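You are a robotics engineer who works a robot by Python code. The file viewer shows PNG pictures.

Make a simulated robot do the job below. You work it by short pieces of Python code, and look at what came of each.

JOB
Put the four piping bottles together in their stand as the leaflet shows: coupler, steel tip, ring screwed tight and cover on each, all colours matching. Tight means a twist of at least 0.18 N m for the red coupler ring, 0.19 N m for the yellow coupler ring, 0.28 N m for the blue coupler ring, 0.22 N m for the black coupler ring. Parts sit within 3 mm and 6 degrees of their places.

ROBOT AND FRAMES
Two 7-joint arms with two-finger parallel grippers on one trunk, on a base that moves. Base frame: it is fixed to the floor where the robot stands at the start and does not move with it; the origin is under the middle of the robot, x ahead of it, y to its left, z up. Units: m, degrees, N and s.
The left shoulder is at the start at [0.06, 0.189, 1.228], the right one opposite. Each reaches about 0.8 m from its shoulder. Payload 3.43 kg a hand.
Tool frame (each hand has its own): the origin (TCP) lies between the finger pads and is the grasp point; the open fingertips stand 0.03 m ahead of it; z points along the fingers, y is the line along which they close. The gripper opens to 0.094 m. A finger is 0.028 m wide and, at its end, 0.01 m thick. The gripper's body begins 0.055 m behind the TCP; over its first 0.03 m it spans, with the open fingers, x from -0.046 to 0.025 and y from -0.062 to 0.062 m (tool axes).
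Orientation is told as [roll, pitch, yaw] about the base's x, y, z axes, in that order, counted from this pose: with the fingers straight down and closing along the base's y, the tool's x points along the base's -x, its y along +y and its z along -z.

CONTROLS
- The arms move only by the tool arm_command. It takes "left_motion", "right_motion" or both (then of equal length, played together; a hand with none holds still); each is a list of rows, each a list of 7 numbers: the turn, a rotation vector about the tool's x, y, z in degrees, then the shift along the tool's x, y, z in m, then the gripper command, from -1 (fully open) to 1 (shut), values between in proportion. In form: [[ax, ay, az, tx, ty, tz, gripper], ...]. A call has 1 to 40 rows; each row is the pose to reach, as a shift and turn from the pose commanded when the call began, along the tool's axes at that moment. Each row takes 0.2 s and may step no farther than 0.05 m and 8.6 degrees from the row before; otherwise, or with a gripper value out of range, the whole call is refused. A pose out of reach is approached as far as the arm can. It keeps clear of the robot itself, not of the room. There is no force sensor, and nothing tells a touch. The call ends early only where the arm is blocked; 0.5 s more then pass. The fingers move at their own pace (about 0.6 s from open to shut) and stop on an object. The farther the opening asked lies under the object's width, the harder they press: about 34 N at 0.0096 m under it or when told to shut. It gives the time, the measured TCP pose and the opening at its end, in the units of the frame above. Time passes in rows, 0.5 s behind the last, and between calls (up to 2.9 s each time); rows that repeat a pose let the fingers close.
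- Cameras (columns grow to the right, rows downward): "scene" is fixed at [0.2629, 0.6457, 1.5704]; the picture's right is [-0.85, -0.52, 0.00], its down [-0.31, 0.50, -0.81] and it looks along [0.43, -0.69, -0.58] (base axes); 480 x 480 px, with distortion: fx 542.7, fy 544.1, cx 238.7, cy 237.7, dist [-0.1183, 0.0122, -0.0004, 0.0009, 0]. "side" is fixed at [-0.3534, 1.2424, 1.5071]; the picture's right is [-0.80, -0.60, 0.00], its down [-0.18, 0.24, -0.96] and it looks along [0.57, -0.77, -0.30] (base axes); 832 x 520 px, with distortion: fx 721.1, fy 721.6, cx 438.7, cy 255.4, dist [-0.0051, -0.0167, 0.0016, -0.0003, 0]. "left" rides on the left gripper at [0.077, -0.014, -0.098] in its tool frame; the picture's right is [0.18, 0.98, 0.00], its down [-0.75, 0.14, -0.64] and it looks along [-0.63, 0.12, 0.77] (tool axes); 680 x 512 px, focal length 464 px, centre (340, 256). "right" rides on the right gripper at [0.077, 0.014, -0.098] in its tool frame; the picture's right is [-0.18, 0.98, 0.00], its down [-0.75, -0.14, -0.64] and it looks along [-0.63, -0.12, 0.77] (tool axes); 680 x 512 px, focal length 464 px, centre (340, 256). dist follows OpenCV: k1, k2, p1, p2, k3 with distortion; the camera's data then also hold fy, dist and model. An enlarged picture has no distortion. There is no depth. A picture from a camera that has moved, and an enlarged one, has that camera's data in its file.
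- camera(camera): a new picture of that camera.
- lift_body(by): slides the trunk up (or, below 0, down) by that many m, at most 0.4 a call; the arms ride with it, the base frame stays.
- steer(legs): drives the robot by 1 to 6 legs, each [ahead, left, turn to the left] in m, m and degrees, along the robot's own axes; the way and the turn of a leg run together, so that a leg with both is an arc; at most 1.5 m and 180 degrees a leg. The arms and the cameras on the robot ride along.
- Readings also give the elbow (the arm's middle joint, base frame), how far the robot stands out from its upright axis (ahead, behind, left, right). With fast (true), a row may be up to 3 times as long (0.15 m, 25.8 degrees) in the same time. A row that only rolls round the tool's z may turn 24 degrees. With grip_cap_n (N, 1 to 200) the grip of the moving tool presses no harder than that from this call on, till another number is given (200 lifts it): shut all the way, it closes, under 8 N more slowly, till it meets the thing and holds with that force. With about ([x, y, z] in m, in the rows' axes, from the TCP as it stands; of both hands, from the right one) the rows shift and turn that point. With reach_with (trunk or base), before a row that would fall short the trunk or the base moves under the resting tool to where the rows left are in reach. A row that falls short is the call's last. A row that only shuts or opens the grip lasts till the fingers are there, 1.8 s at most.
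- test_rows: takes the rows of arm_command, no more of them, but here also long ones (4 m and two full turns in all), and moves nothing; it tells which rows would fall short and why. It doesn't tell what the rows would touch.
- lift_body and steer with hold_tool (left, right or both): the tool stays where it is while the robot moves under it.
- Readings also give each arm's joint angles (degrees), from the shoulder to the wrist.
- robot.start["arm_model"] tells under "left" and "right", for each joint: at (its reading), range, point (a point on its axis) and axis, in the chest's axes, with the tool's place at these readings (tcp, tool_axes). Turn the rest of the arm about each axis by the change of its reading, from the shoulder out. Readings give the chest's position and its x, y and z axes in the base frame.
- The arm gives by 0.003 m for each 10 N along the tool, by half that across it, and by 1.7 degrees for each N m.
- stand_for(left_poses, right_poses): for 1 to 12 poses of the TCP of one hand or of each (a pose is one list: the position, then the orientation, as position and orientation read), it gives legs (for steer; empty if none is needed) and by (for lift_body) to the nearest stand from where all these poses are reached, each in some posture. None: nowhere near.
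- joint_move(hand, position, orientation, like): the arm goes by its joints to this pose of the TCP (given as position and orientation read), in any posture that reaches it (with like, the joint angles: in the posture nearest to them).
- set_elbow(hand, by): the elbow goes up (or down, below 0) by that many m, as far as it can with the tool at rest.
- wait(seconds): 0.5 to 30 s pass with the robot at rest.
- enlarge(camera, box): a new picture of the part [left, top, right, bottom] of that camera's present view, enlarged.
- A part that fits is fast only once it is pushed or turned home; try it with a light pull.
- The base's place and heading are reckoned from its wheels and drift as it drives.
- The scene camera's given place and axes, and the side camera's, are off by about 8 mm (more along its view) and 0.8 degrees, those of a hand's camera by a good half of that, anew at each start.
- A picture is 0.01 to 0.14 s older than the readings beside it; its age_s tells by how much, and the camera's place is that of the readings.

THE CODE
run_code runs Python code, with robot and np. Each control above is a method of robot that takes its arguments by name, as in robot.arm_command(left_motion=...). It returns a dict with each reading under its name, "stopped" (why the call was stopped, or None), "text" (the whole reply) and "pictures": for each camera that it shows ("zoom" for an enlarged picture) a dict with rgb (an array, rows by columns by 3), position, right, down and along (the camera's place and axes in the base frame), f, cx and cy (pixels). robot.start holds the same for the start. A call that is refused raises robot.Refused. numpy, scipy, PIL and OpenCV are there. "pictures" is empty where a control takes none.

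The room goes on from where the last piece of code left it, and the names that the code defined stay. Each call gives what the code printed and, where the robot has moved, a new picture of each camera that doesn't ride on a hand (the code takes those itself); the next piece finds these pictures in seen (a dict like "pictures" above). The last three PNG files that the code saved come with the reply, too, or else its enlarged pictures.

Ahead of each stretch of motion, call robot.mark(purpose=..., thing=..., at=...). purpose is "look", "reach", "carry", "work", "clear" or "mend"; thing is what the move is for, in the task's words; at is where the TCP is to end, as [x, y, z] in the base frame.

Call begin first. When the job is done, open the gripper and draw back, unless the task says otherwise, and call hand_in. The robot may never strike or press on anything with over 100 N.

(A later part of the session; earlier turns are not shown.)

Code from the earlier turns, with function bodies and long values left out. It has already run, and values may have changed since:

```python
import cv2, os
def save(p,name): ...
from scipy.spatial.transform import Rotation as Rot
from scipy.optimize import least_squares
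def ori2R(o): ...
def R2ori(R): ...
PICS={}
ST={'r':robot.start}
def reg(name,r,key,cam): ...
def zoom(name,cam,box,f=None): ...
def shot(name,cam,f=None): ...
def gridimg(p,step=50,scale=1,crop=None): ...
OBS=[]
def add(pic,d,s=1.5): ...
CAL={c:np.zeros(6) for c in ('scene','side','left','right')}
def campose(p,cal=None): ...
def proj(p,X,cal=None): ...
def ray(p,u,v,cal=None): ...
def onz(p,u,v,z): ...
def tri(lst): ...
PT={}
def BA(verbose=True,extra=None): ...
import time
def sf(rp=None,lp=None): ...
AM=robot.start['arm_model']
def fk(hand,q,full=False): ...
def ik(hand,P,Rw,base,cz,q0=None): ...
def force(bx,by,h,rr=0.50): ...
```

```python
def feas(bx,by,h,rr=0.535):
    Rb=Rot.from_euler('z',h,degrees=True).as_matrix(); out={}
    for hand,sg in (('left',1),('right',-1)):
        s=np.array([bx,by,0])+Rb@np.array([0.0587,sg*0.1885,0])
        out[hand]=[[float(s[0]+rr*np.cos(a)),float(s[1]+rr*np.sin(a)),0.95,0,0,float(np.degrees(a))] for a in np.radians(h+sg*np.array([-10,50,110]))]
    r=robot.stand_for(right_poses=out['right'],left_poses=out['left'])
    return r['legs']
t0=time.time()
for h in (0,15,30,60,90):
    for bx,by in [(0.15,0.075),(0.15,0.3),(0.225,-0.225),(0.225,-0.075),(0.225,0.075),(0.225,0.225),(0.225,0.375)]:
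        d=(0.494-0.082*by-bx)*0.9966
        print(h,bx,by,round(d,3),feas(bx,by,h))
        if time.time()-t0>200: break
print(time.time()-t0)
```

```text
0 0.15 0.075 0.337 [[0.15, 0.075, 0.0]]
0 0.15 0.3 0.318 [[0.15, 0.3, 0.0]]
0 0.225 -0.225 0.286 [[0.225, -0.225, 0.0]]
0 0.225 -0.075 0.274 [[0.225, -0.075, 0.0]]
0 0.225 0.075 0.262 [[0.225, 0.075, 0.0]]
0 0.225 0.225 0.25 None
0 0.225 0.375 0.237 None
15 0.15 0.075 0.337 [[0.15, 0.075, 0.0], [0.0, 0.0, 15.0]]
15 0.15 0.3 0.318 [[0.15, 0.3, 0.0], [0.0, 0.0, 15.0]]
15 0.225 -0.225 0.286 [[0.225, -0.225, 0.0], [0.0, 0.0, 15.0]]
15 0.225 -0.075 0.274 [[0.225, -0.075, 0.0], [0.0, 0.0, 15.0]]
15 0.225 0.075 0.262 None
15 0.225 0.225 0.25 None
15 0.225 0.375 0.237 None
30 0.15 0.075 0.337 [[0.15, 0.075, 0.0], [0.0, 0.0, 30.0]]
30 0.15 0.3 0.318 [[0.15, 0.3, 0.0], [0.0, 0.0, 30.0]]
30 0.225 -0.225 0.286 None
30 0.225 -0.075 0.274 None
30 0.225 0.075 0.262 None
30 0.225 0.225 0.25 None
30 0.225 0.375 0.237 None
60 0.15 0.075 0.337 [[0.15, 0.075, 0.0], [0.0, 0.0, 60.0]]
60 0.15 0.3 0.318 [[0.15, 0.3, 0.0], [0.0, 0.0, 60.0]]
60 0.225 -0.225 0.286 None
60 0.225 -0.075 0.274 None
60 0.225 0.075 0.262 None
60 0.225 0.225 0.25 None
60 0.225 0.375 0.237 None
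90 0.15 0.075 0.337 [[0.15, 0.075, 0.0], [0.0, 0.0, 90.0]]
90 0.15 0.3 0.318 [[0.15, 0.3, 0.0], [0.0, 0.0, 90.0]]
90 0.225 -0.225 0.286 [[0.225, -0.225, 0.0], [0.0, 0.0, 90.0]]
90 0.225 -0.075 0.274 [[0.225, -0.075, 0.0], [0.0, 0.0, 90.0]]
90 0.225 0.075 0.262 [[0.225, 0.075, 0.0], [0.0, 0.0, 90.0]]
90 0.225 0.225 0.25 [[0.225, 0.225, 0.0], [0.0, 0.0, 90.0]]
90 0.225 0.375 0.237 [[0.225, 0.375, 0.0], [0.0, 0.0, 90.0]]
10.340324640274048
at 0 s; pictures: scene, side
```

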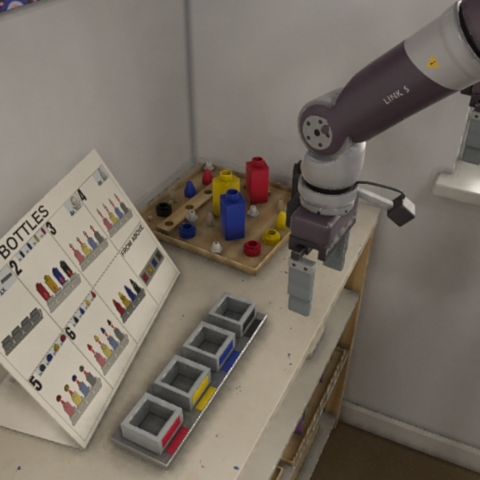

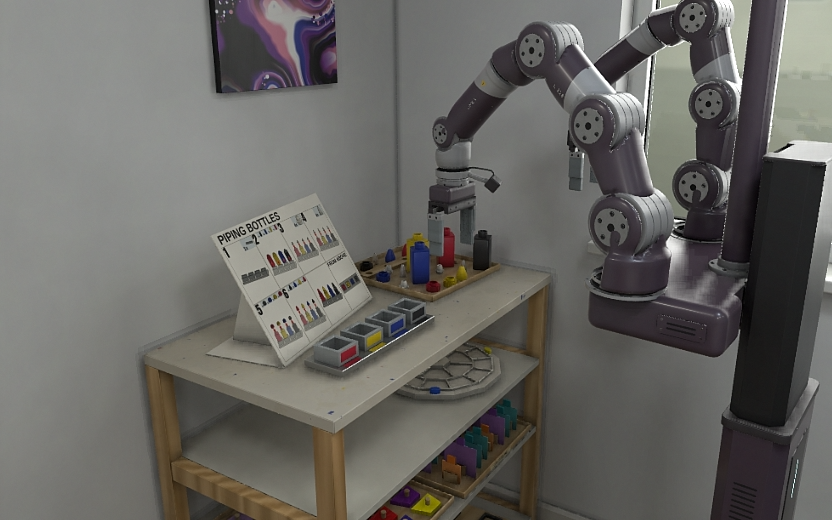

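```python
def show(r):
    print({k:r[k] for k in ('stopped','clock','right_position','right_orientation','right_finger_gap','right_joint angles','robot x, y, heading','chest position') if k in r})
def keep(r):
    ST['r']=r; return r
th=np.radians(80); V=np.array([[np.sin(th),-(1-np.cos(th))],[1-np.cos(th),np.sin(th)]])/th
leg=np.linalg.solve(V,[0.14,-0.12]); print(leg)
robot.mark(purpose='reach',thing='red bottle',at=[0.43,0.17,1.27])
r=keep(robot.lift_body(by=0.06)); show(r)
r=keep(robot.steer(legs=[[float(leg[0]),float(leg[1]),80.0]])); print(r['text'])
shot('L1','left','a.png');shot('R1','right','b.png');None
```

```text
[ 0.0327 -0.1976]
{'stopped': None, 'clock': 1.3, 'right_position': [0.3407, -0.2335, 1.2679], 'right_orientation': [0.0, 0.2, 0.0], 'right_finger_gap': 0.094, 'right_joint angles': [9.1, -3.4, 9.6, 118.8, 0.0, 55.1, -9.1], 'robot x, y, heading': [0.0013, 0.0013, 0.0], 'chest position': [0.002, -0.0006, 1.2875]}
clock: 5.2
left_position: [0.0947, 0.35, 1.184]
left_orientation: [0.1, 0.1, 80.5]
left_finger_gap: 0.0938
left_joint angles: [-9.6, 20.8, 14.9, 96.4, 0.0, 47.9, 9.6]
left_elbow: [0.0207, 0.1346, 1.5451]
right_position: [0.4257, 0.1771, 1.268]
right_orientation: [0.0, 0.0, 80.5]
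right_finger_gap: 0.094
right_joint angles: [9.1, -3.5, 9.5, 118.8, 0.0, 55.2, -9.1]
right_elbow: [0.35, -0.0566, 1.6007]
trunk travel left (down, up): [-0.859, 0.131]
robot x, y, heading: [0.1405, -0.1247, 80.4]
stands out: [0.504, 0.257, 0.264, 0.296]
chest position: [0.141, -0.1201, 1.2869]
chest axes: [[0.1643, 0.9864, -0.0011], [-0.9864, 0.1643, 0.0001], [0.0003, 0.0011, 1.0]]
at 5 s; pictures: scene, side, a.png, b.png
```

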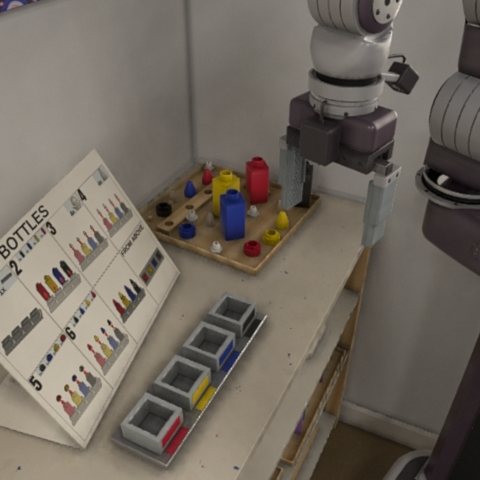

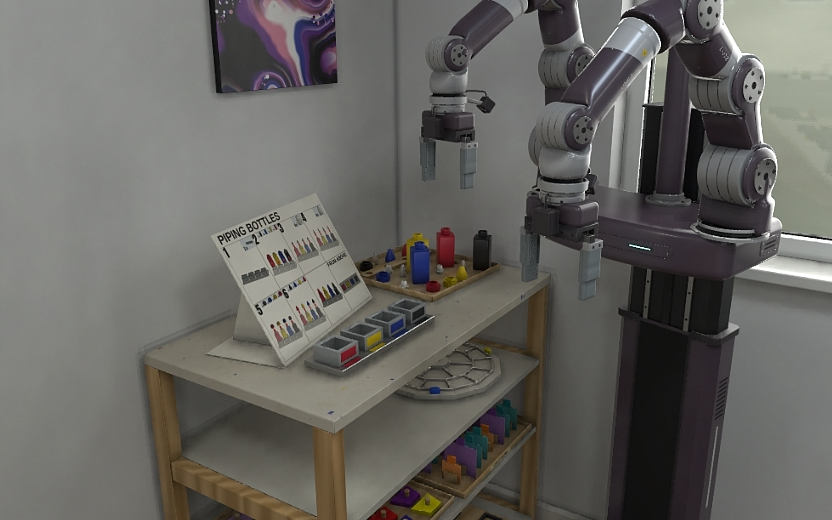

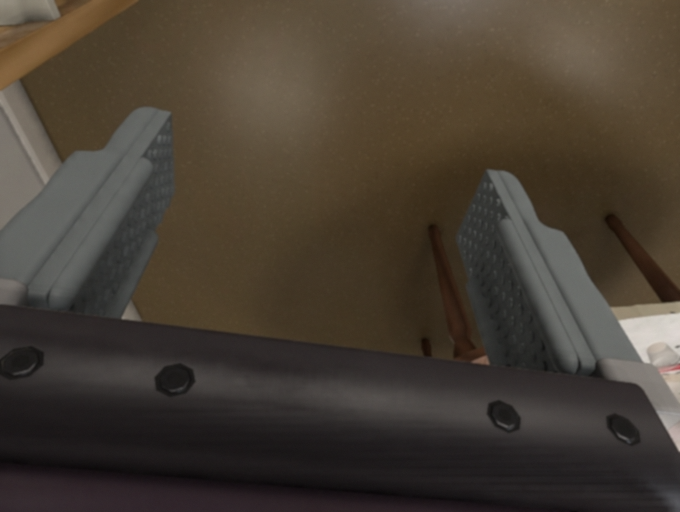

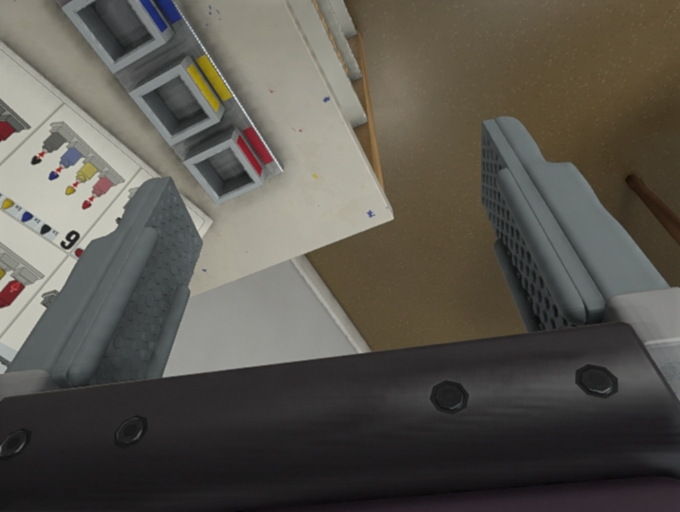

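```python
def overlay(name,pts,f=None,scale=1,lines=(),col=(0,255,0)):
    p=PICS[name]; im=cv2.resize(p['rgb'],None,fx=scale,fy=scale,interpolation=cv2.INTER_CUBIC).copy()
    for X in pts:
        u,v=(proj(p,np.array(X))+0.5)*scale-0.5
        cv2.drawMarker(im,(int(round(u)),int(round(v))),col,cv2.MARKER_CROSS,7,1)
    for L in lines:
        uv=(proj(p,np.array(L))+0.5)*scale-0.5
        cv2.polylines(im,[np.round(uv*16).astype(np.int32)],False,col,1,cv2.LINE_AA,4)
    if f: save(im,f)
    return im
zoom('r1z','right',[100,20,400,246])
overlay('r1z',[PT[k] for k in PT if k[1]=='_']+[[0.456,0.468,0.861]],'a.png')
zoom('s1z','scene',[300,300,480,480],'b.png')
zoom('d1z','side',[360,210,520,310],'c.png');None
```

```text
at 5 s; pictures: a.png, b.png, c.png
```

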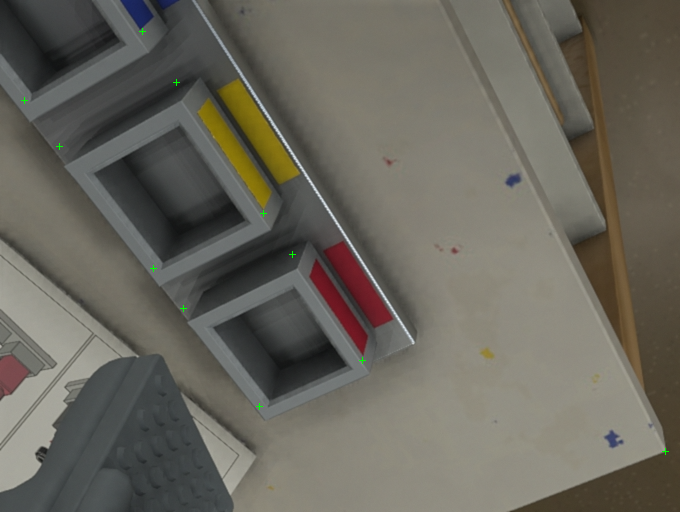

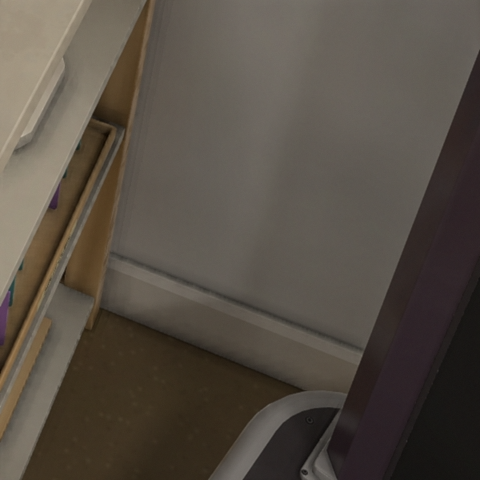

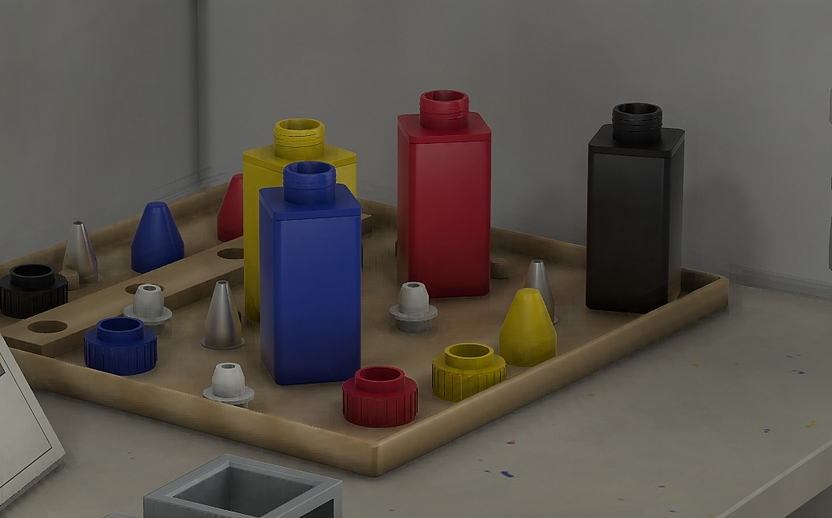

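```python
robot.mark(purpose='reach',thing='red bottle',at=[0.51,0.127,1.268])
r=keep(robot.steer(legs=[[-0.035,-0.092,0.0]])); print(r['text'])
shot('R2','right','a.png');None
```

```text
clock: 6.9
left_position: [0.1803, 0.3011, 1.1819]
left_orientation: [0.2, 0.1, 80.5]
left_finger_gap: 0.0938
left_joint angles: [-9.6, 20.9, 14.9, 96.3, 0.0, 47.9, 9.6]
left_elbow: [0.1063, 0.0887, 1.5445]
right_position: [0.5109, 0.1283, 1.2677]
right_orientation: [0.1, 0.0, 80.5]
right_finger_gap: 0.094
right_joint angles: [9.1, -3.4, 9.5, 118.8, 0.0, 55.2, -9.1]
right_elbow: [0.4313, -0.1012, 1.6013]
trunk travel left (down, up): [-0.859, 0.131]
robot x, y, heading: [0.2267, -0.1664, 80.4]
stands out: [0.504, 0.255, 0.263, 0.297]
chest position: [0.224, -0.169, 1.2872]
chest axes: [[0.1646, 0.9864, -0.0008], [-0.9864, 0.1646, 0.0009], [0.001, 0.0007, 1.0]]
at 7 s; pictures: scene, side, a.png
```

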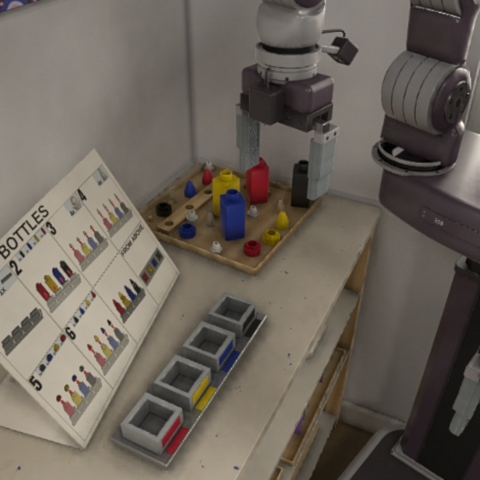

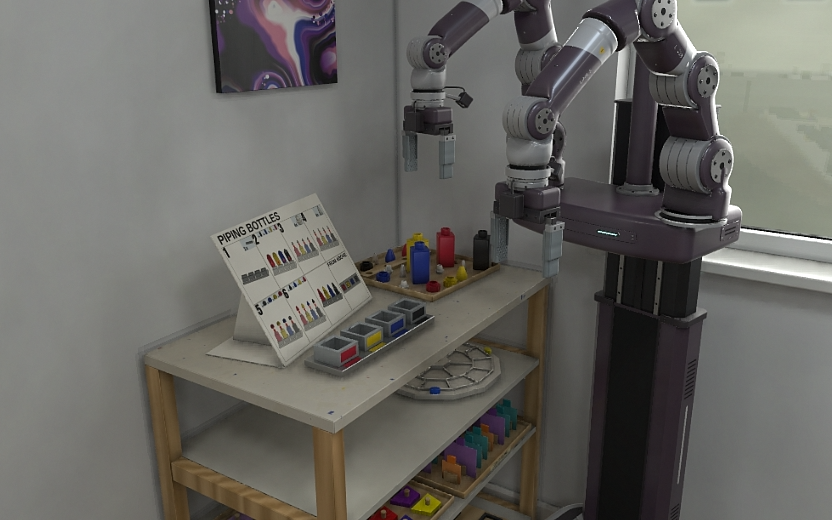

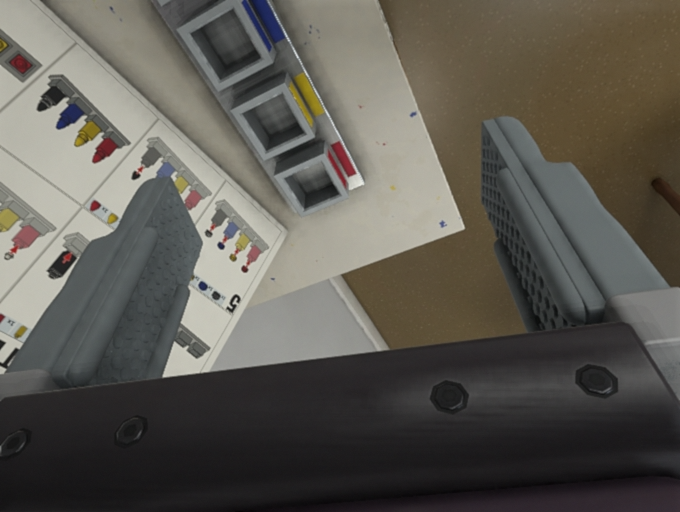

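```python
zoom('r2a','right',[165,0,325,120],'a.png')
zoom('r2b','right',[220,100,380,220],'b.png')
zoom('s2g','scene',[225,50,365,210],'c.png');None
```

```text
at 7 s; pictures: a.png, b.png, c.png
```

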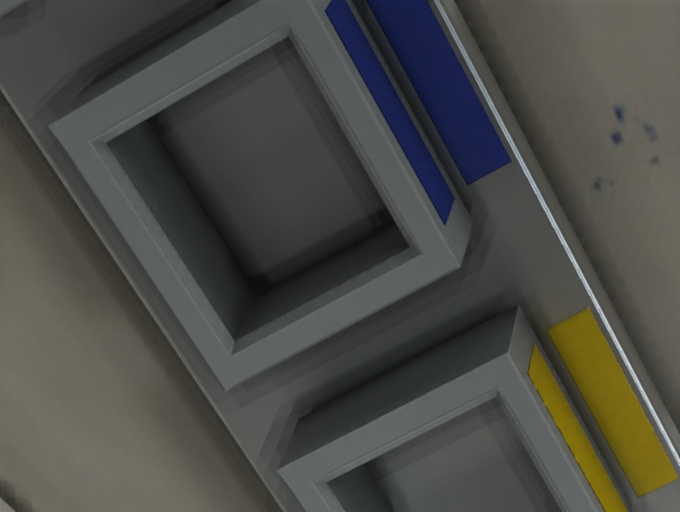

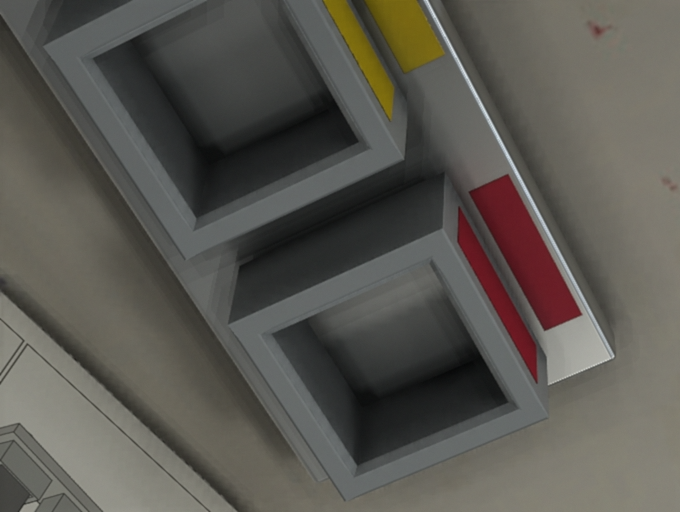

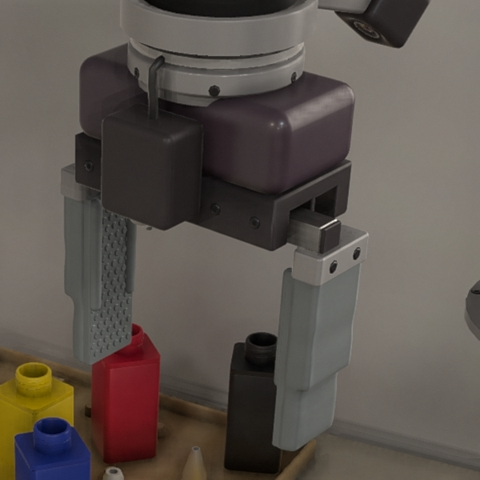

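```python
OBS[:]=[o for o in OBS if PICS[o[0]]['cam'] in ('scene','side')]   # hand pictures from before the drive are in another frame
add('r2a',dict(b_br=(50,126),b_bl=(226,390),b_fl=(460,267),y_br=(278,469),y_fr=(509,351)))
add('r2b',dict(y_br=(45,46),y_bl=(186,259),y_fl=(404,159),r_br=(229,324),r_bl=(346,499),r_fl=(547,417),r_fr=(444,227)))
BA(False)
for c in CAL: print(c,np.degrees(CAL[c][:3]),CAL[c][3:]*1000)
for c in 'rybk': print(c,np.mean([PT[c+'_'+k] for k in ('fl','fr','bl','br')],0))
for k in ('bo_r','bo_y','bo_b'): print(k,PT[k])
zoom('s2b','scene',[205,145,325,265],'a.png')
zoom('d2b','side',[395,220,505,289],'b.png');None
```

```text
scene [-0.0113 -0.0787 -0.4541] [4.1893 1.4328 3.1229]
side [ 0.2455 -0.309  -0.3289] [-0.6729  0.911  -1.2072]
left [-0. -0.  0.] [-0.  0. -0.]
right [-0.3081 -0.1568  0.3703] [-0.7075  1.5799 -0.3199]
r [0.6117 0.3063 0.9167]
y [0.6195 0.2225 0.9174]
b [0.6273 0.1391 0.918 ]
k [0.6347 0.0558 0.9186]
bo_r [ 0.812  -0.3301  0.988 ]
bo_y [ 0.841  -0.2406  0.9859]
bo_b [ 0.786  -0.1803  0.9857]
at 7 s; pictures: a.png, b.png
```

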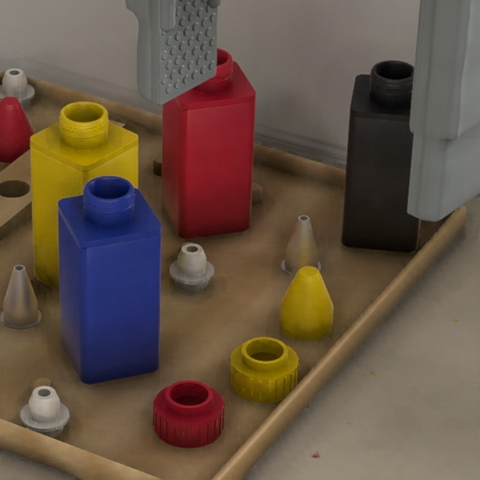

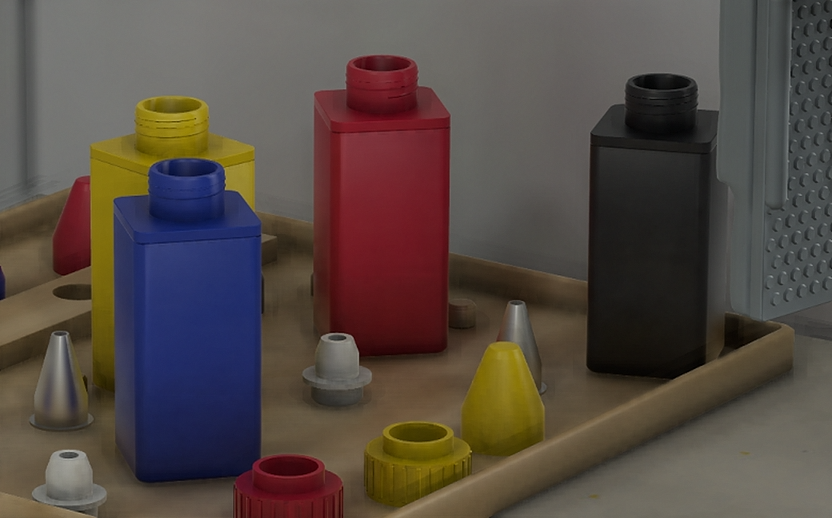

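```python
for n,a,b,z in [('r',(336,358),(447,350),.873),('k',(588,370),(698,379),.873),('b',(138,482),(260,471),.873)]:
    A,B=onz('d2b',*a,z),onz('d2b',*b,z); d=B-A; print(n,np.degrees(np.arctan2(d[1],d[0]))%90,np.linalg.norm(d))
for n,a,b,z in [('r',(181,237),(250,228),.873),('k',(343,245),(415,250),.873),('b',(84,384),(158,369),.873),('y',(92,166),(138,139),.968)]:
    A,B=onz('s2b',*a,z),onz('s2b',*b,z); d=B-A; print(n,np.degrees(np.arctan2(d[1],d[0]))%90,np.linalg.norm(d))
from scipy.spatial.transform import Slerp
from scipy.interpolate import PchipInterpolator
CMD={'right':[np.array([0.5109,0.1283,1.2677]),ori2R([0,0.05,80.45]),-1.0],'left':[np.array([0.1803,0.3011,1.1825]),ori2R([0.1,0.1,80.45]),-1.0]}
LOG=[]
def RR(yaw,tilt=0,roll=0): return ori2R([roll,-tilt,yaw])   # tilt>0: fingers lean away from the camera side
def gcmd(gap): return float(np.clip(1-2*gap/0.094,-1,1))
def torows(poses,hand='right'):
    P0,R0,g0=CMD[hand]; rows=[]
    for P,R,g in poses:
        rows.append([float(x) for x in np.r_[np.degrees(Rot.from_matrix(R0.T@R).as_rotvec()),R0.T@(P-P0),g]])
    return rows
def plan(wps,v=0.035,w=7.0,rad=0.03,hand='right',vend=None,nmin=2,wroll=None):
    """wps: (P,R or None,g or None). Rounded corners, eased start and end."""
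    P0,R0,g0=CMD[hand]; Ps=[P0];Rs=[R0];gs=[g0]
    for P,R,g in wps:
        Ps.append(np.array(P,float)); Rs.append(Rs[-1] if R is None else R); gs.append(gs[-1] if g is None else g)
    Ps=np.array(Ps); rots=Rot.from_matrix(np.array(Rs))
    seg=[max(np.linalg.norm(Ps[i+1]-Ps[i])/v,np.degrees((rots[i].inv()*rots[i+1]).magnitude())/w,1e-3) for i in range(len(Ps)-1)]
    T=np.r_[0,np.cumsum(seg)]; sl=Slerp(T,rots)
    def lin(t): return np.array([np.interp(t,T,Ps[:,k]) for k in range(3)])
    def pos(t):
        for i in range(1,len(T)-1):
            h=min(rad/v,seg[i-1]/2,seg[i]/2)
            if abs(t-T[i])<h:
                s=(t-T[i]+h)/(2*h); return (1-s)**2*lin(T[i]-h)+2*s*(1-s)*Ps[i]+s*s*lin(T[i]+h)
        return lin(t)
    # speed profile: ramps of about 2 rows
    N=max(nmin,int(np.ceil(T[-1]+2)))
    tt=np.linspace(0,N,400); ra=min(2,N/2); sp=np.minimum(1,np.minimum(tt/ra,(N-tt)/ra)); cs=np.r_[0,np.cumsum((sp[1:]+sp[:-1])/2)]; cs*=T[-1]/cs[-1]
    ts=np.clip(np.interp(np.arange(1,N+1),tt,cs),0,T[-1])
    return [(pos(t),sl(t).as_matrix(),float(np.interp(t,T,gs))) for t in ts]
def run(poses,hand='right',quiet=False,**kw):
    for i in range(0,len(poses),40):
        ch=poses[i:i+40]
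        r=keep(robot.arm_command(**{hand+'_motion':torows(ch,hand)},**kw))
        CMD[hand]=[ch[-1][0].copy(),ch[-1][1].copy(),ch[-1][2]]
        if r['stopped']: print('STOPPED',r['text']); raise RuntimeError('stopped')
    P,R,g=CMD[hand]; e=np.array(r[hand+'_position'])-P
    eo=np.degrees(Rot.from_matrix(ori2R(r[hand+'_orientation'])@R.T).as_rotvec())
    LOG.append((hand,P.copy(),R.copy(),np.array(r[hand+'_position']),np.array(r[hand+'_orientation']),r[hand+'_joint angles'],r['chest position']))
    if not quiet: print('t',r['clock'],'cmd',P,R2ori(R).round(1),'err mm',(e*1000).round(1),'deg',eo.round(2),'gap',r[hand+'_finger_gap'],'q',r[hand+'_joint angles'],'cz',r['chest position'][2])
    return r
def test(poses,hand='right'):
    print(robot.test_rows(**{hand+'_motion':torows(poses[:40],hand)})['text'])
def go(wps,hand='right',cap=None,**kw):
    extra={} if cap is None else {'grip_cap_n':cap}
    return run(plan(wps,hand=hand,**kw),hand,**extra)
pl=plan([((0.66,-0.02,1.2),RR(35),-1),((0.71,-0.29,1.12),RR(-20),-1)],rad=0.1); print(len(pl)); test(pl)
```

```text
r 50.95143606337672 0.04360023310628448
k 22.838222026161674 0.0421182484975956
b 53.15373544295126 0.04479323890976057
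r 46.18696359755805 0.0434969490332689
k 25.030388797346887 0.04308451366116765
b 51.542355491031 0.043103915652103426
y 82.02490222840754 0.03937635171126625
17
every row is in reach
at 7 s; pictures: scene, side
```

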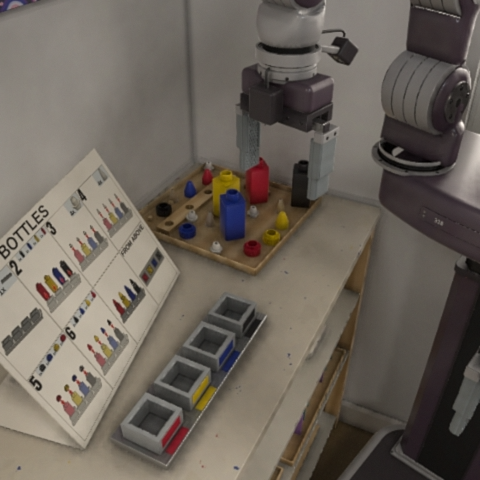

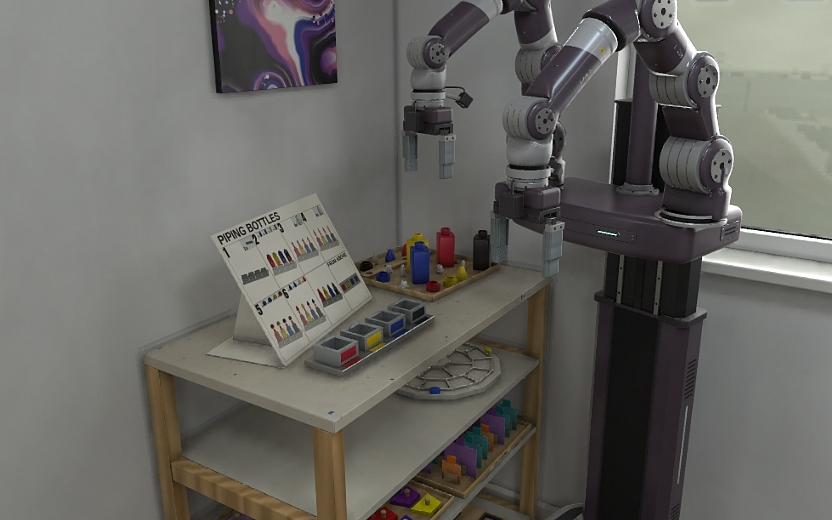

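```python
robot.mark(purpose='reach',thing='red bottle',at=[0.812,-0.33,0.975])
pl=plan([((0.70,-0.03,1.21),RR(66),-1),((0.795,-0.345,1.11),RR(48),-1)],rad=0.15,v=0.04)
run(pl)
shot('R3','right','a.png'); zoom('r3a','right',[180,0,520,256],'b.png'); zoom('r3b','right',[160,130,520,400],'c.png');None
```

```text
t 11.4 cmd [ 0.795 -0.345  1.11 ] [ 0.  0. 48.] err mm [-1.4 -2.   3.2] deg [0.35 0.09 0.2 ] gap 0.094 q [109.3, 32.3, 16.3, 91.6, 0.4, 39.9, -77.3] cz 1.2903
at 11 s; pictures: scene, side, a.png, b.png, c.png
```

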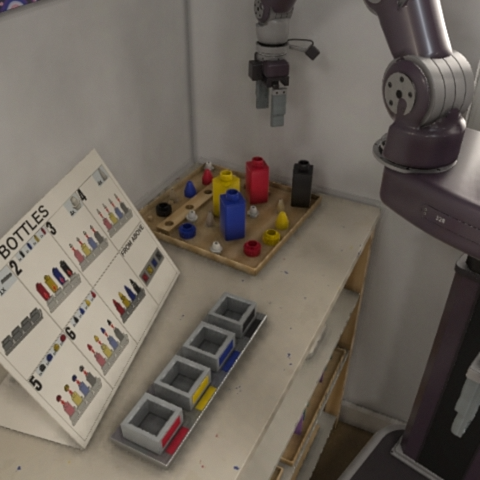

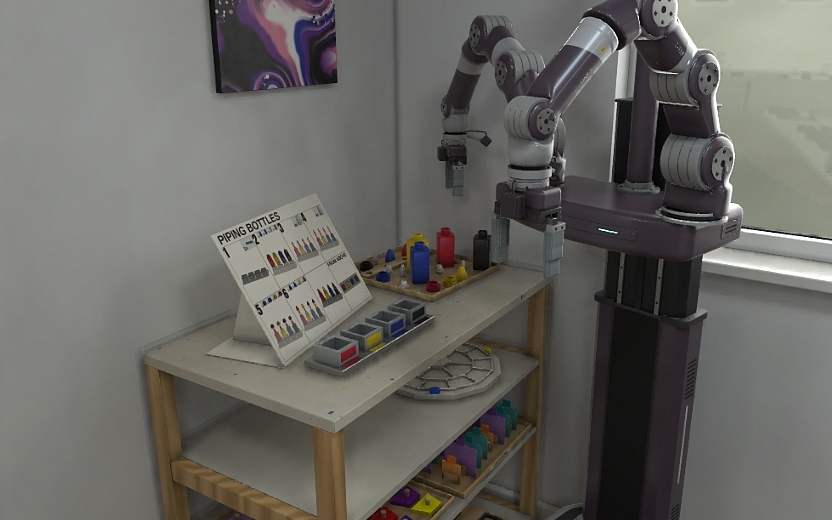

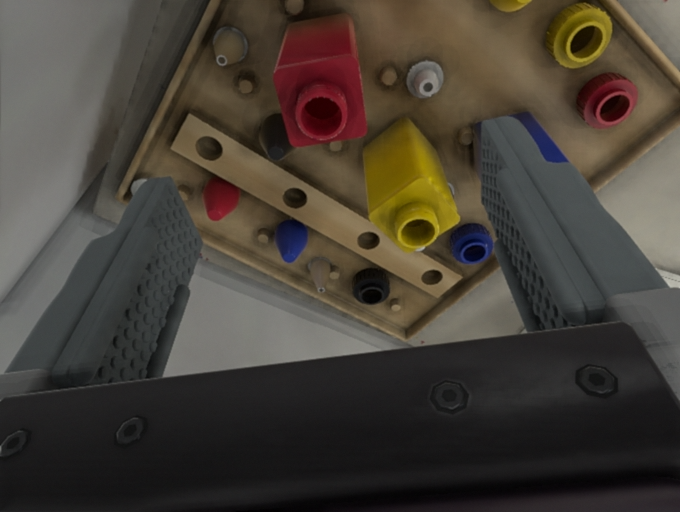

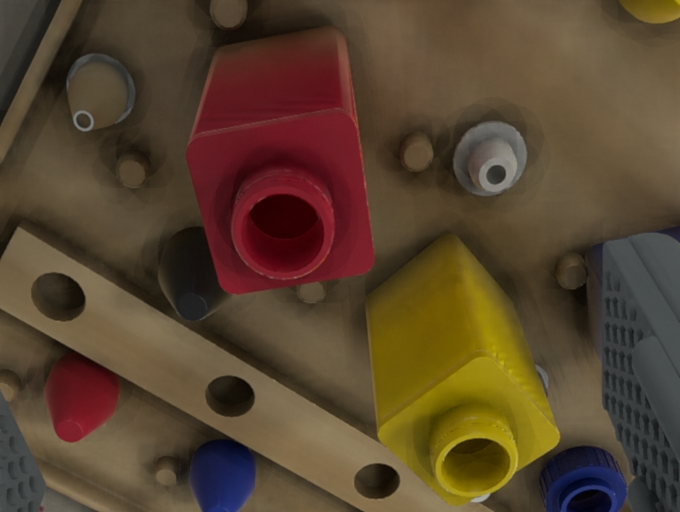

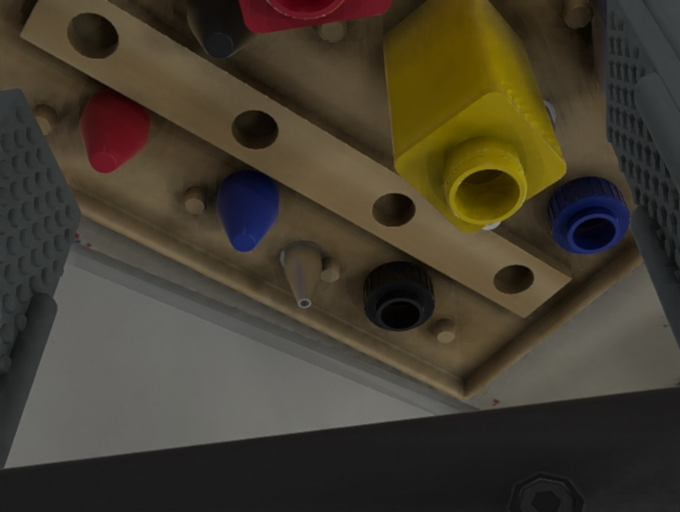

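```python
zoom('r3c','right',[205,10,385,150],'a.png'); zoom('r3d','right',[275,190,505,310],'b.png'); zoom('r3e','right',[400,0,660,140],'c.png')
zoom('s3a','scene',[215,150,325,260]); zoom('d3a','side',[395,220,505,289]);None
```

```text
at 11 s; pictures: a.png, b.png, c.png
```

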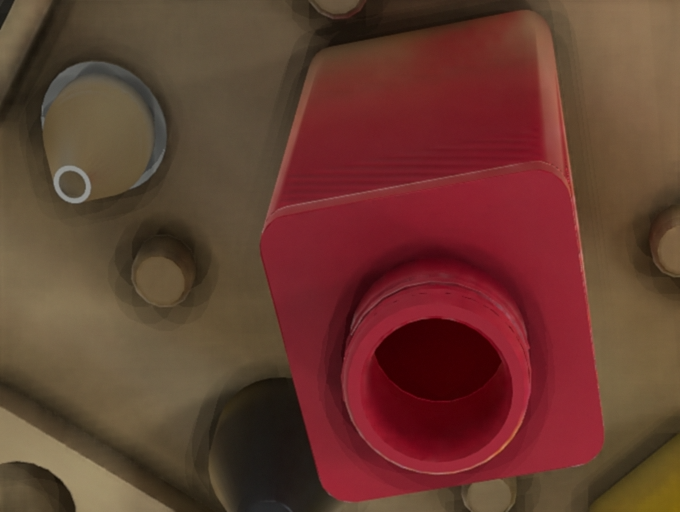

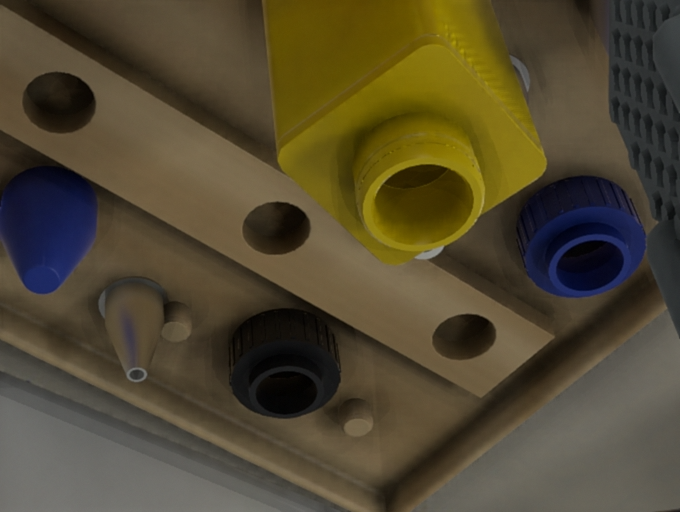

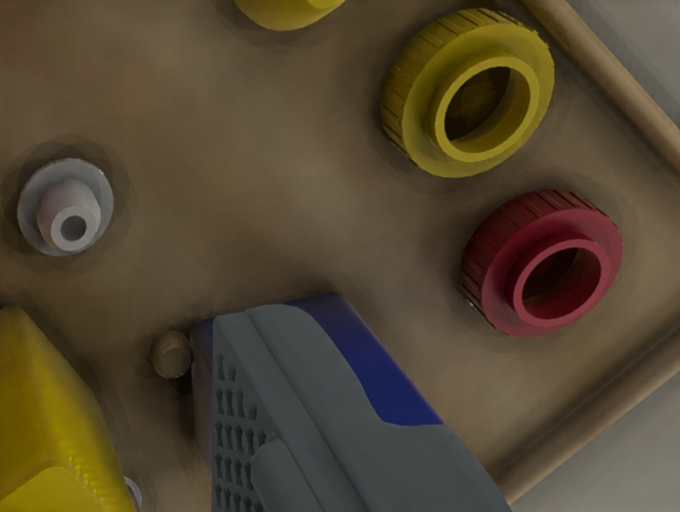

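```python
add('r3c',dict(bo_r=(437,391),tp4=(72,184)))
add('r3d',dict(bo_y=(421,206),rg_b=(590,267),rg_k=(286,391),tp3=(137,374),cv_b=(42,278),h2=(59,102),h3=(276,228),h4=(464,336)))
add('r3e',dict(cp2=(74,228),rg_y=(487,109),rg_r=(562,282)))
add('r3a',dict(cv_k=(192,305),cv_r=(69,430)))
add('s_trayA',dict(h4=(166,414),h3=(280,322),h2=(385,238),cv_r=(381,115),cp4=(388,74)))
add('s2b',dict(bo_k=(392,69),bo_y=(84,110),bo_b=(108,187)))
add('d2b',dict(bo_r=(382,63),bo_y=(172,104),bo_b=(187,167),bo_k=(662,82)))
BA()
def bright(p,g=1.6):
    im=p['rgb'] if isinstance(p,dict) else p
    return np.clip(255*(im/255.)**(1/g),0,255).astype(np.uint8)
save(bright(zoom('fL','right',[30,165,260,395])),'a.png'); save(bright(zoom('fR','right',[440,105,670,335])),'b.png')
```

```text
scene [-0.1131 -0.0905 -0.5837] [3.636  2.5574 3.2549]
side [-0.0086 -0.3167 -0.4648] [-0.7557 -2.2522 -4.2858]
left [ 0. -0.  0.] [ 0. -0. -0.]
right [-0.2923 -0.1578  0.4176] [-0.9308 -0.114  -0.3475]
b_bl [0.6568 0.1729 0.9122] [0.6, 0.5, 0.4]
b_br [0.663  0.1099 0.9124] [3.7, 2.0, 0.5]
b_fl [0.5937 0.1667 0.9134] [1.7, 1.2, 0.5]
b_fr [0.5998 0.1041 0.9128] [0.2, 0.2]
bo_b [ 0.7901 -0.1848  0.9787] [0.6, 0.6, 1.0, 0.8]
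bo_k [ 0.725  -0.388   0.9775] [0.2, 0.1]
bo_r [ 0.8201 -0.34    0.9789] [0.7, 2.1, 0.5, 0.7]
bo_y [ 0.8461 -0.2464  0.9788] [1.5, 1.1, 0.1, 1.9, 0.2]
cp1 [ 0.783  -0.1111  0.8936] [0.3, 0.4]
cp2 [ 0.79   -0.2735  0.8934] [0.2, 0.3, 0.1]
cp3 [ 0.8958 -0.1798  0.8946] [0.1, 0.0]
cv_b [ 0.9679 -0.2702  0.9056] [0.7, 0.4, 0.6]
cv_r [ 0.9659 -0.343   0.9058] [0.0, 0.0]
cv_y [ 0.7122 -0.2697  0.9068] [0.2, 0.3]
h2 [ 0.9292 -0.2921  0.879 ] [0.1, 0.1]
h3 [ 0.9277 -0.2124  0.8786] [0.1, 0.1]
h4 [ 0.9258 -0.1328  0.8781] [0.2, 0.2]
k_bl [0.6654 0.0879 0.9119] [0.1, 0.1]
k_br [0.6708 0.0264 0.9127] [0.8, 0.8]
k_fl [0.6016 0.0826 0.913 ] [0.2, 0.3]
k_fr [0.6069 0.0211 0.914 ] [0.2, 0.2]
r_bl [0.6408 0.3414 0.9113] [0.8, 1.2, 0.4]
r_br [0.6469 0.2784 0.9122] [0.8, 0.9, 0.4]
r_fl [0.578  0.3348 0.9126] [0.6, 1.0, 0.6]
r_fr [0.5834 0.272  0.9126] [0.8, 0.9, 0.7]
rg_b [ 0.8742 -0.1324  0.8908] [0.4, 0.5, 0.6]
rg_k [ 0.9724 -0.1721  0.8903] [0.9, 0.1, 0.4]
rg_r [ 0.7205 -0.1547  0.8906] [0.4, 1.1, 0.7]
rg_y [ 0.7065 -0.2108  0.8907] [0.6, 0.8, 0.1]
tp1 [ 0.7438 -0.3225  0.9041] [0.2, 0.3]
tp2 [ 0.8543 -0.1917  0.9022] [1.0, 0.7]
tp3 [ 0.9853 -0.2234  0.9028] [1.0, 0.6, 0.1]
y_bl [0.6488 0.257  0.9121] [1.2, 1.0, 0.7]
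y_br [0.6548 0.1941 0.9122] [1.9, 0.8, 0.7, 0.7]
y_fl [0.5858 0.2508 0.9132] [1.7, 0.6, 0.8]
y_fr [0.5917 0.1879 0.9126] [1.2, 1.0, 1.1]
at 11 s; pictures: a.png, b.png
```

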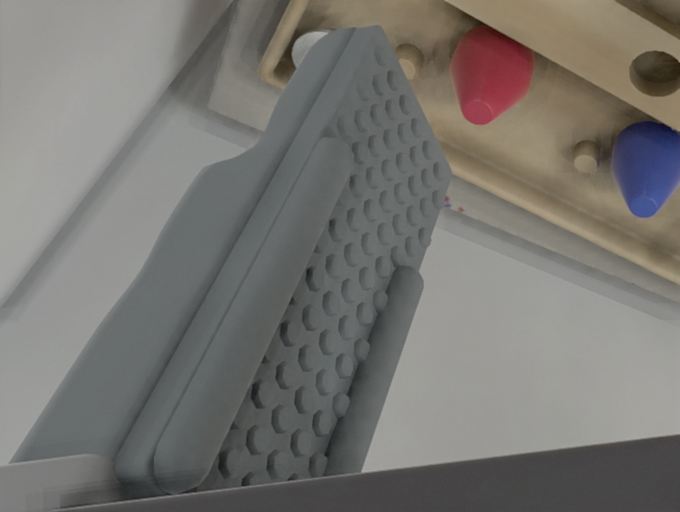

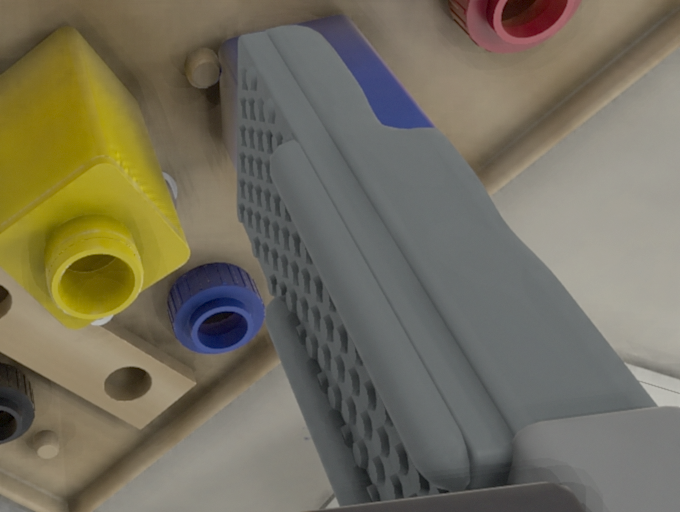

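```python
def toolpose(p,hand='right'):
    if isinstance(p,str): p=PICS[p]
    return p[hand+'_p'],ori2R(p[hand+'_o'])
def t2w(p,X,hand='right'):
    P,R=toolpose(p,hand); return np.array(X)@R.T+P
for n in ('R0','R1','R2','R3'):
    p=PICS[n]; P,R=toolpose(p); print(n,R.T@(p['position']-P),R.T@p['right'],R.T@p['along'])
def fing(name,g=0.047):
    return [t2w(name,[[0.014,s*g,-0.04],[0.014,s*g,0.03],[-0.014,s*g,0.03],[-0.014,s*g,-0.04]]) for s in (1,-1)]+[t2w(name,[[0.014,s*g,0.03],[0.014,s*(g+0.01),0.03]]) for s in (1,-1)]
for n,f in (('fL','a.png'),('fR','b.png')):
    save(bright(overlay(n,[],None,lines=fing(n))),f)
save(bright(zoom('fB','right',[0,200,680,512])),'c.png')
```

```text
R0 [ 0.0757  0.015  -0.0975] [-0.1839  0.9829  0.0007] [-0.6316 -0.1186  0.7662]
R1 [ 0.0763  0.0133 -0.0982] [-0.1835  0.983  -0.0001] [-0.6302 -0.1175  0.7674]
R2 [ 0.0769  0.0138 -0.0991] [-0.1835  0.983   0.001 ] [-0.6304 -0.1185  0.7672]
R3 [ 0.0749  0.0135 -0.0985] [-0.1828  0.9831  0.001 ] [-0.631  -0.1182  0.7668]
at 11 s; pictures: a.png, b.png, c.png
```

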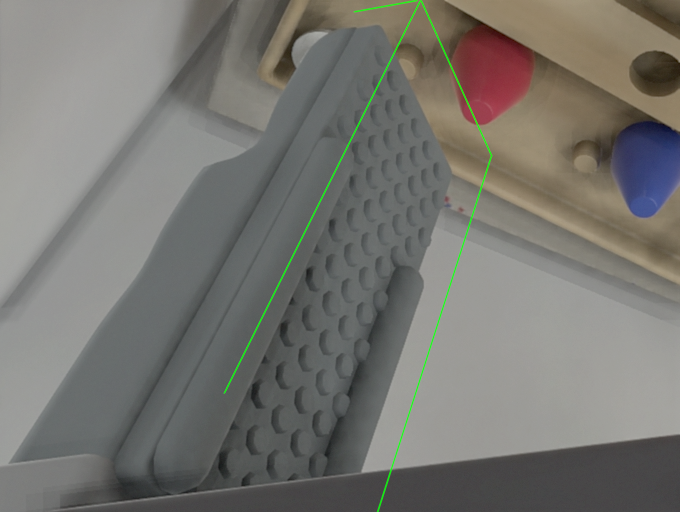

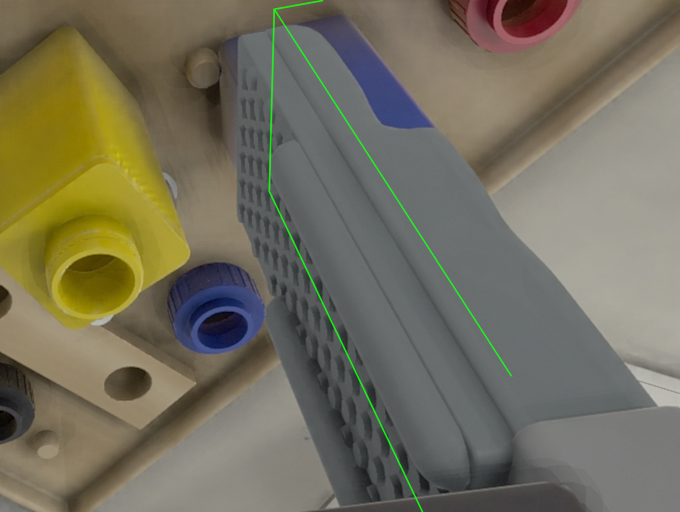

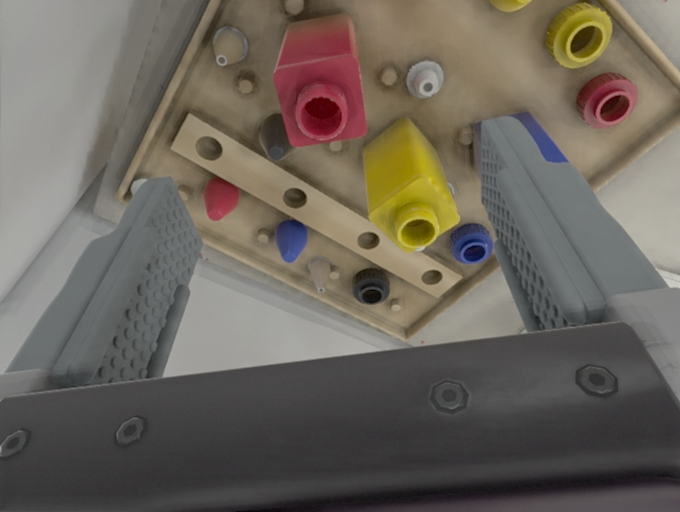

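```python
a_=np.radians(10.58); el=np.arcsin(0.767)
_al=np.array([-np.cos(el)*np.cos(a_),-np.cos(el)*np.sin(a_),np.sin(el)]); _ri=np.array([-np.sin(a_),np.cos(a_),0]); _dn=np.cross(_al,_ri)
MR=np.array([_ri,_dn,_al]).T; MT=np.array([0.0767,0.0143,-0.098])
def toolpose(p,hand='right'):
    if isinstance(p,str): p=PICS[p]
    if p['cam']=='right':
        Rc=np.array([p['right'],p['down'],p['along']]).T; U,_,Vt=np.linalg.svd(Rc); Rc=U@Vt
        R=Rc@MR.T; return np.array(p['position'])-R@MT,R
    return p[hand+'_p'],ori2R(p[hand+'_o'])
for n in ('R0','R1','R2','R3'):
    P,R=toolpose(n); print(n,P,R2ori(R),PICS[n]['right_p'],PICS[n]['right_o'])
# symmetric tool features: (pic,u,v,group,sx,sy)
TF=[('fL',381,27,'tip',1,-1),('fL',451,178,'tip',-1,-1),('fR',238,39,'tip',1,1),('fR',238,222,'tip',-1,1),
    ('fL',335,140,'rail',1,-1),('fL',408,268,'rail',-1,-1),('fR',288,144,'rail',1,1),('fR',277,301,'rail',-1,1),
    ('R3',12,444,'s1',1,-1),('R3',596,381,'s1',1,1),('R3',131,431,'s2',1,-1),('R3',449,397,'s2',1,1)]
TG={'tip':([0.014,0.0475,0.03],[.0008,.0008,.0008],3),'rail':([0.012,0.047,0.005],[.003,.002,.02],4),'s1':([0.025,0.036,-0.06],[.003,.02,.02],1),'s2':([0.025,0.02,-0.06],[.003,.02,.02],1)}
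SAMEZ=[['bo_r','bo_y','bo_b','bo_k'],['cp1','cp2','cp3','cp4'],['tp1','tp2','tp3','tp4'],['cv_r','cv_y','cv_b','cv_k'],['rg_r','rg_y','rg_b','rg_k'],['h1','h2','h3','h4'],[c+'_'+k for c in 'rybk' for k in ('fl','fr','bl','br')]]
TGV={}
def BA(verbose=True):
    names=sorted({o[1] for o in OBS if sum(q[1]==o[1] for q in OBS)>1})
    X0=np.array([tri([(o[0],o[2],o[3]) for o in OBS if o[1]==n]) for n in names])
    cams=['scene','side','right']; idx={n:i for i,n in enumerate(names)}
    bypic={}
    for o in OBS:
        if o[1] in idx: bypic.setdefault(o[0],[]).append(o)
    sig={'scene':(0.01,0.01),'side':(0.01,0.01),'right':(0.005,0.003)}
    gs=list(TG); n0=18+3*len(gs)
    TP={t[0]:toolpose(t[0]) for t in TF}
    def f(x):
        cal={c:x[6*i:6*i+6] for i,c in enumerate(cams)}; G={g:x[18+3*i:21+3*i] for i,g in enumerate(gs)}; X=x[n0:].reshape(-1,3)
        res=[]
        for pn,os_ in bypic.items():
            uv=proj(PICS[pn],X[[idx[o[1]] for o in os_]],cal)
            res.append(((uv-np.array([o[2:4] for o in os_]))/np.array([o[4] for o in os_])[:,None]).ravel())
        for c in cams: res+= [cal[c][:3]/sig[c][0],cal[c][3:]/sig[c][1]]
        for pn,u,v,g,sx,sy in TF:
            P,R=TP[pn]; res.append((proj(PICS[pn],P+R@(G[g]*[sx,sy,1]),cal)-[u,v])/TG[g][2])
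        for g in gs: res.append((G[g]-TG[g][0])/TG[g][1])
        res.append((G['s1']-G['s2'])[[0,2]]/0.0002)
        for grp in SAMEZ:
            z=np.array([X[idx[n]][2] for n in grp if n in idx])
            if len(z)>1: res.append((z-z.mean())/0.0004)
        return np.concatenate(res)
    s=least_squares(f,np.r_[np.concatenate([CAL[c] for c in cams]),np.concatenate([TG[g][0] for g in gs]),X0.ravel()],x_scale=0.001,loss='soft_l1',f_scale=2,max_nfev=40)
    for i,c in enumerate(cams): CAL[c]=s.x[6*i:6*i+6]
    for i,g in enumerate(gs): TGV[g]=s.x[18+3*i:21+3*i]
    for n,i in idx.items(): PT[n]=s.x[n0+3*i:n0+3+3*i]
    for c in cams: print(c,np.degrees(CAL[c][:3]),CAL[c][3:]*1000)
    print(TGV, [round(float(np.linalg.norm(proj(pn,t2w(pn,TGV[g]*[sx,sy,1]))-[u,v])),1) for pn,u,v,g,sx,sy in TF])
    if verbose:
        for n in names:
            e=[round(float(np.linalg.norm(proj(o[0],PT[n])-o[2:4])),1) for o in OBS if o[1]==n]
            print(n,PT[n],e)
BA()
```

```text
R0 [ 0.3416 -0.2338  1.2073] [-0.049   0.1324 -0.0164] [ 0.3405 -0.2344  1.2077] [0.  0.2 0. ]
R1 [0.4267 0.1772 1.2681] [ 0.0154  0.0359 80.5065] [0.4257 0.1771 1.268 ] [ 0.   0.  80.5]
R2 [0.5115 0.128  1.2688] [ 0.0449  0.0265 80.506 ] [0.5109 0.1283 1.2677] [ 0.1  0.  80.5]
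R3 [ 0.7955 -0.3462  1.1137] [ 0.2373 -0.2142 48.2448] [ 0.7936 -0.347   1.1132] [ 0.3 -0.2 48.2]
scene [-0.1114 -0.3418 -0.6496] [10.8418  6.2871  2.0857]
side [-0.0298 -0.5813 -0.446 ] [ 9.6072 -0.4001 -5.6981]
right [-0.4398  0.1511  0.2329] [ 3.0518 -2.4328  0.396 ]
{'tip': array([0.014 , 0.0476, 0.0299]), 'rail': array([0.0115, 0.0478, 0.0073]), 's1': array([ 0.0244,  0.0396, -0.063 ]), 's2': array([ 0.0243,  0.0217, -0.063 ])} [2.4, 3.2, 0.8, 3.9, 1.6, 1.7, 1.5, 3.0, 0.7, 0.5, 0.7, 0.6]
b_bl [0.6509 0.1752 0.9118] [0.4, 0.9, 0.3]
b_br [0.6574 0.1123 0.9118] [3.8, 2.0, 0.5]
b_fl [0.5882 0.1686 0.9122] [2.4, 0.6, 0.9]
b_fr [0.5945 0.1061 0.9119] [0.3, 0.3]
bo_b [ 0.7856 -0.1817  0.9775] [0.7, 0.6, 0.9, 0.9]
bo_k [ 0.7197 -0.3818  0.9774] [1.0, 1.2]
bo_r [ 0.8163 -0.3365  0.9776] [0.6, 2.1, 0.5, 0.8]
bo_y [ 0.8418 -0.2428  0.9776] [1.4, 1.0, 0.2, 2.0, 0.4]
cp1 [ 0.7785 -0.1081  0.8925] [0.3, 0.4]
cp2 [ 0.786  -0.27    0.8925] [0.1, 0.5, 0.1]
cp3 [ 0.8925 -0.1776  0.8926] [0.8, 0.3]
cv_b [ 0.9634 -0.2658  0.9049] [0.5, 0.3, 0.6]
cv_r [ 0.9617 -0.3384  0.905 ] [0.1, 0.1]
cv_y [ 0.7089 -0.2675  0.905 ] [0.3, 0.5]
h2 [ 0.925  -0.2877  0.878 ] [0.2, 0.5]
h3 [ 0.923  -0.2082  0.8779] [0.0, 0.1]
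h4 [ 0.9207 -0.1287  0.8778] [0.4, 0.4]
k_bl [0.6594 0.0909 0.9118] [0.4, 0.7]
k_br [0.6656 0.0289 0.9119] [0.8, 0.8]
k_fl [0.5966 0.0845 0.9119] [0.3, 0.4]
k_fr [0.6027 0.0221 0.912 ] [0.6, 1.2]
r_bl [0.6339 0.3433 0.9114] [1.2, 1.3, 1.0]
r_br [0.6405 0.2804 0.9118] [0.8, 0.8, 0.6]
r_fl [0.5716 0.3364 0.912 ] [0.3, 0.9, 0.6]
r_fr [0.5773 0.2737 0.9119] [0.7, 1.0, 0.7]
rg_b [ 0.8693 -0.1286  0.89  ] [0.6, 0.5, 0.9]
rg_k [ 0.9674 -0.1677  0.8898] [0.7, 0.1, 0.3]
rg_r [ 0.7159 -0.1516  0.8897] [0.7, 1.1, 1.1]
rg_y [ 0.7023 -0.2078  0.8897] [0.8, 0.7, 0.3]
tp1 [ 0.7407 -0.3201  0.9022] [0.3, 0.5]
tp2 [ 0.849  -0.187   0.9021] [1.2, 0.7]
tp3 [ 0.9805 -0.219   0.9022] [1.0, 0.5, 0.2]
y_bl [0.6425 0.2591 0.9117] [1.1, 1.5, 0.5]
y_br [0.6488 0.1963 0.9118] [1.8, 1.1, 0.8, 0.6]
y_fl [0.5799 0.2526 0.9122] [2.0, 0.5, 1.1]
y_fr [0.586  0.1898 0.9119] [1.2, 0.9, 1.0]
at 11 s; pictures: none, as the robot has not moved
```

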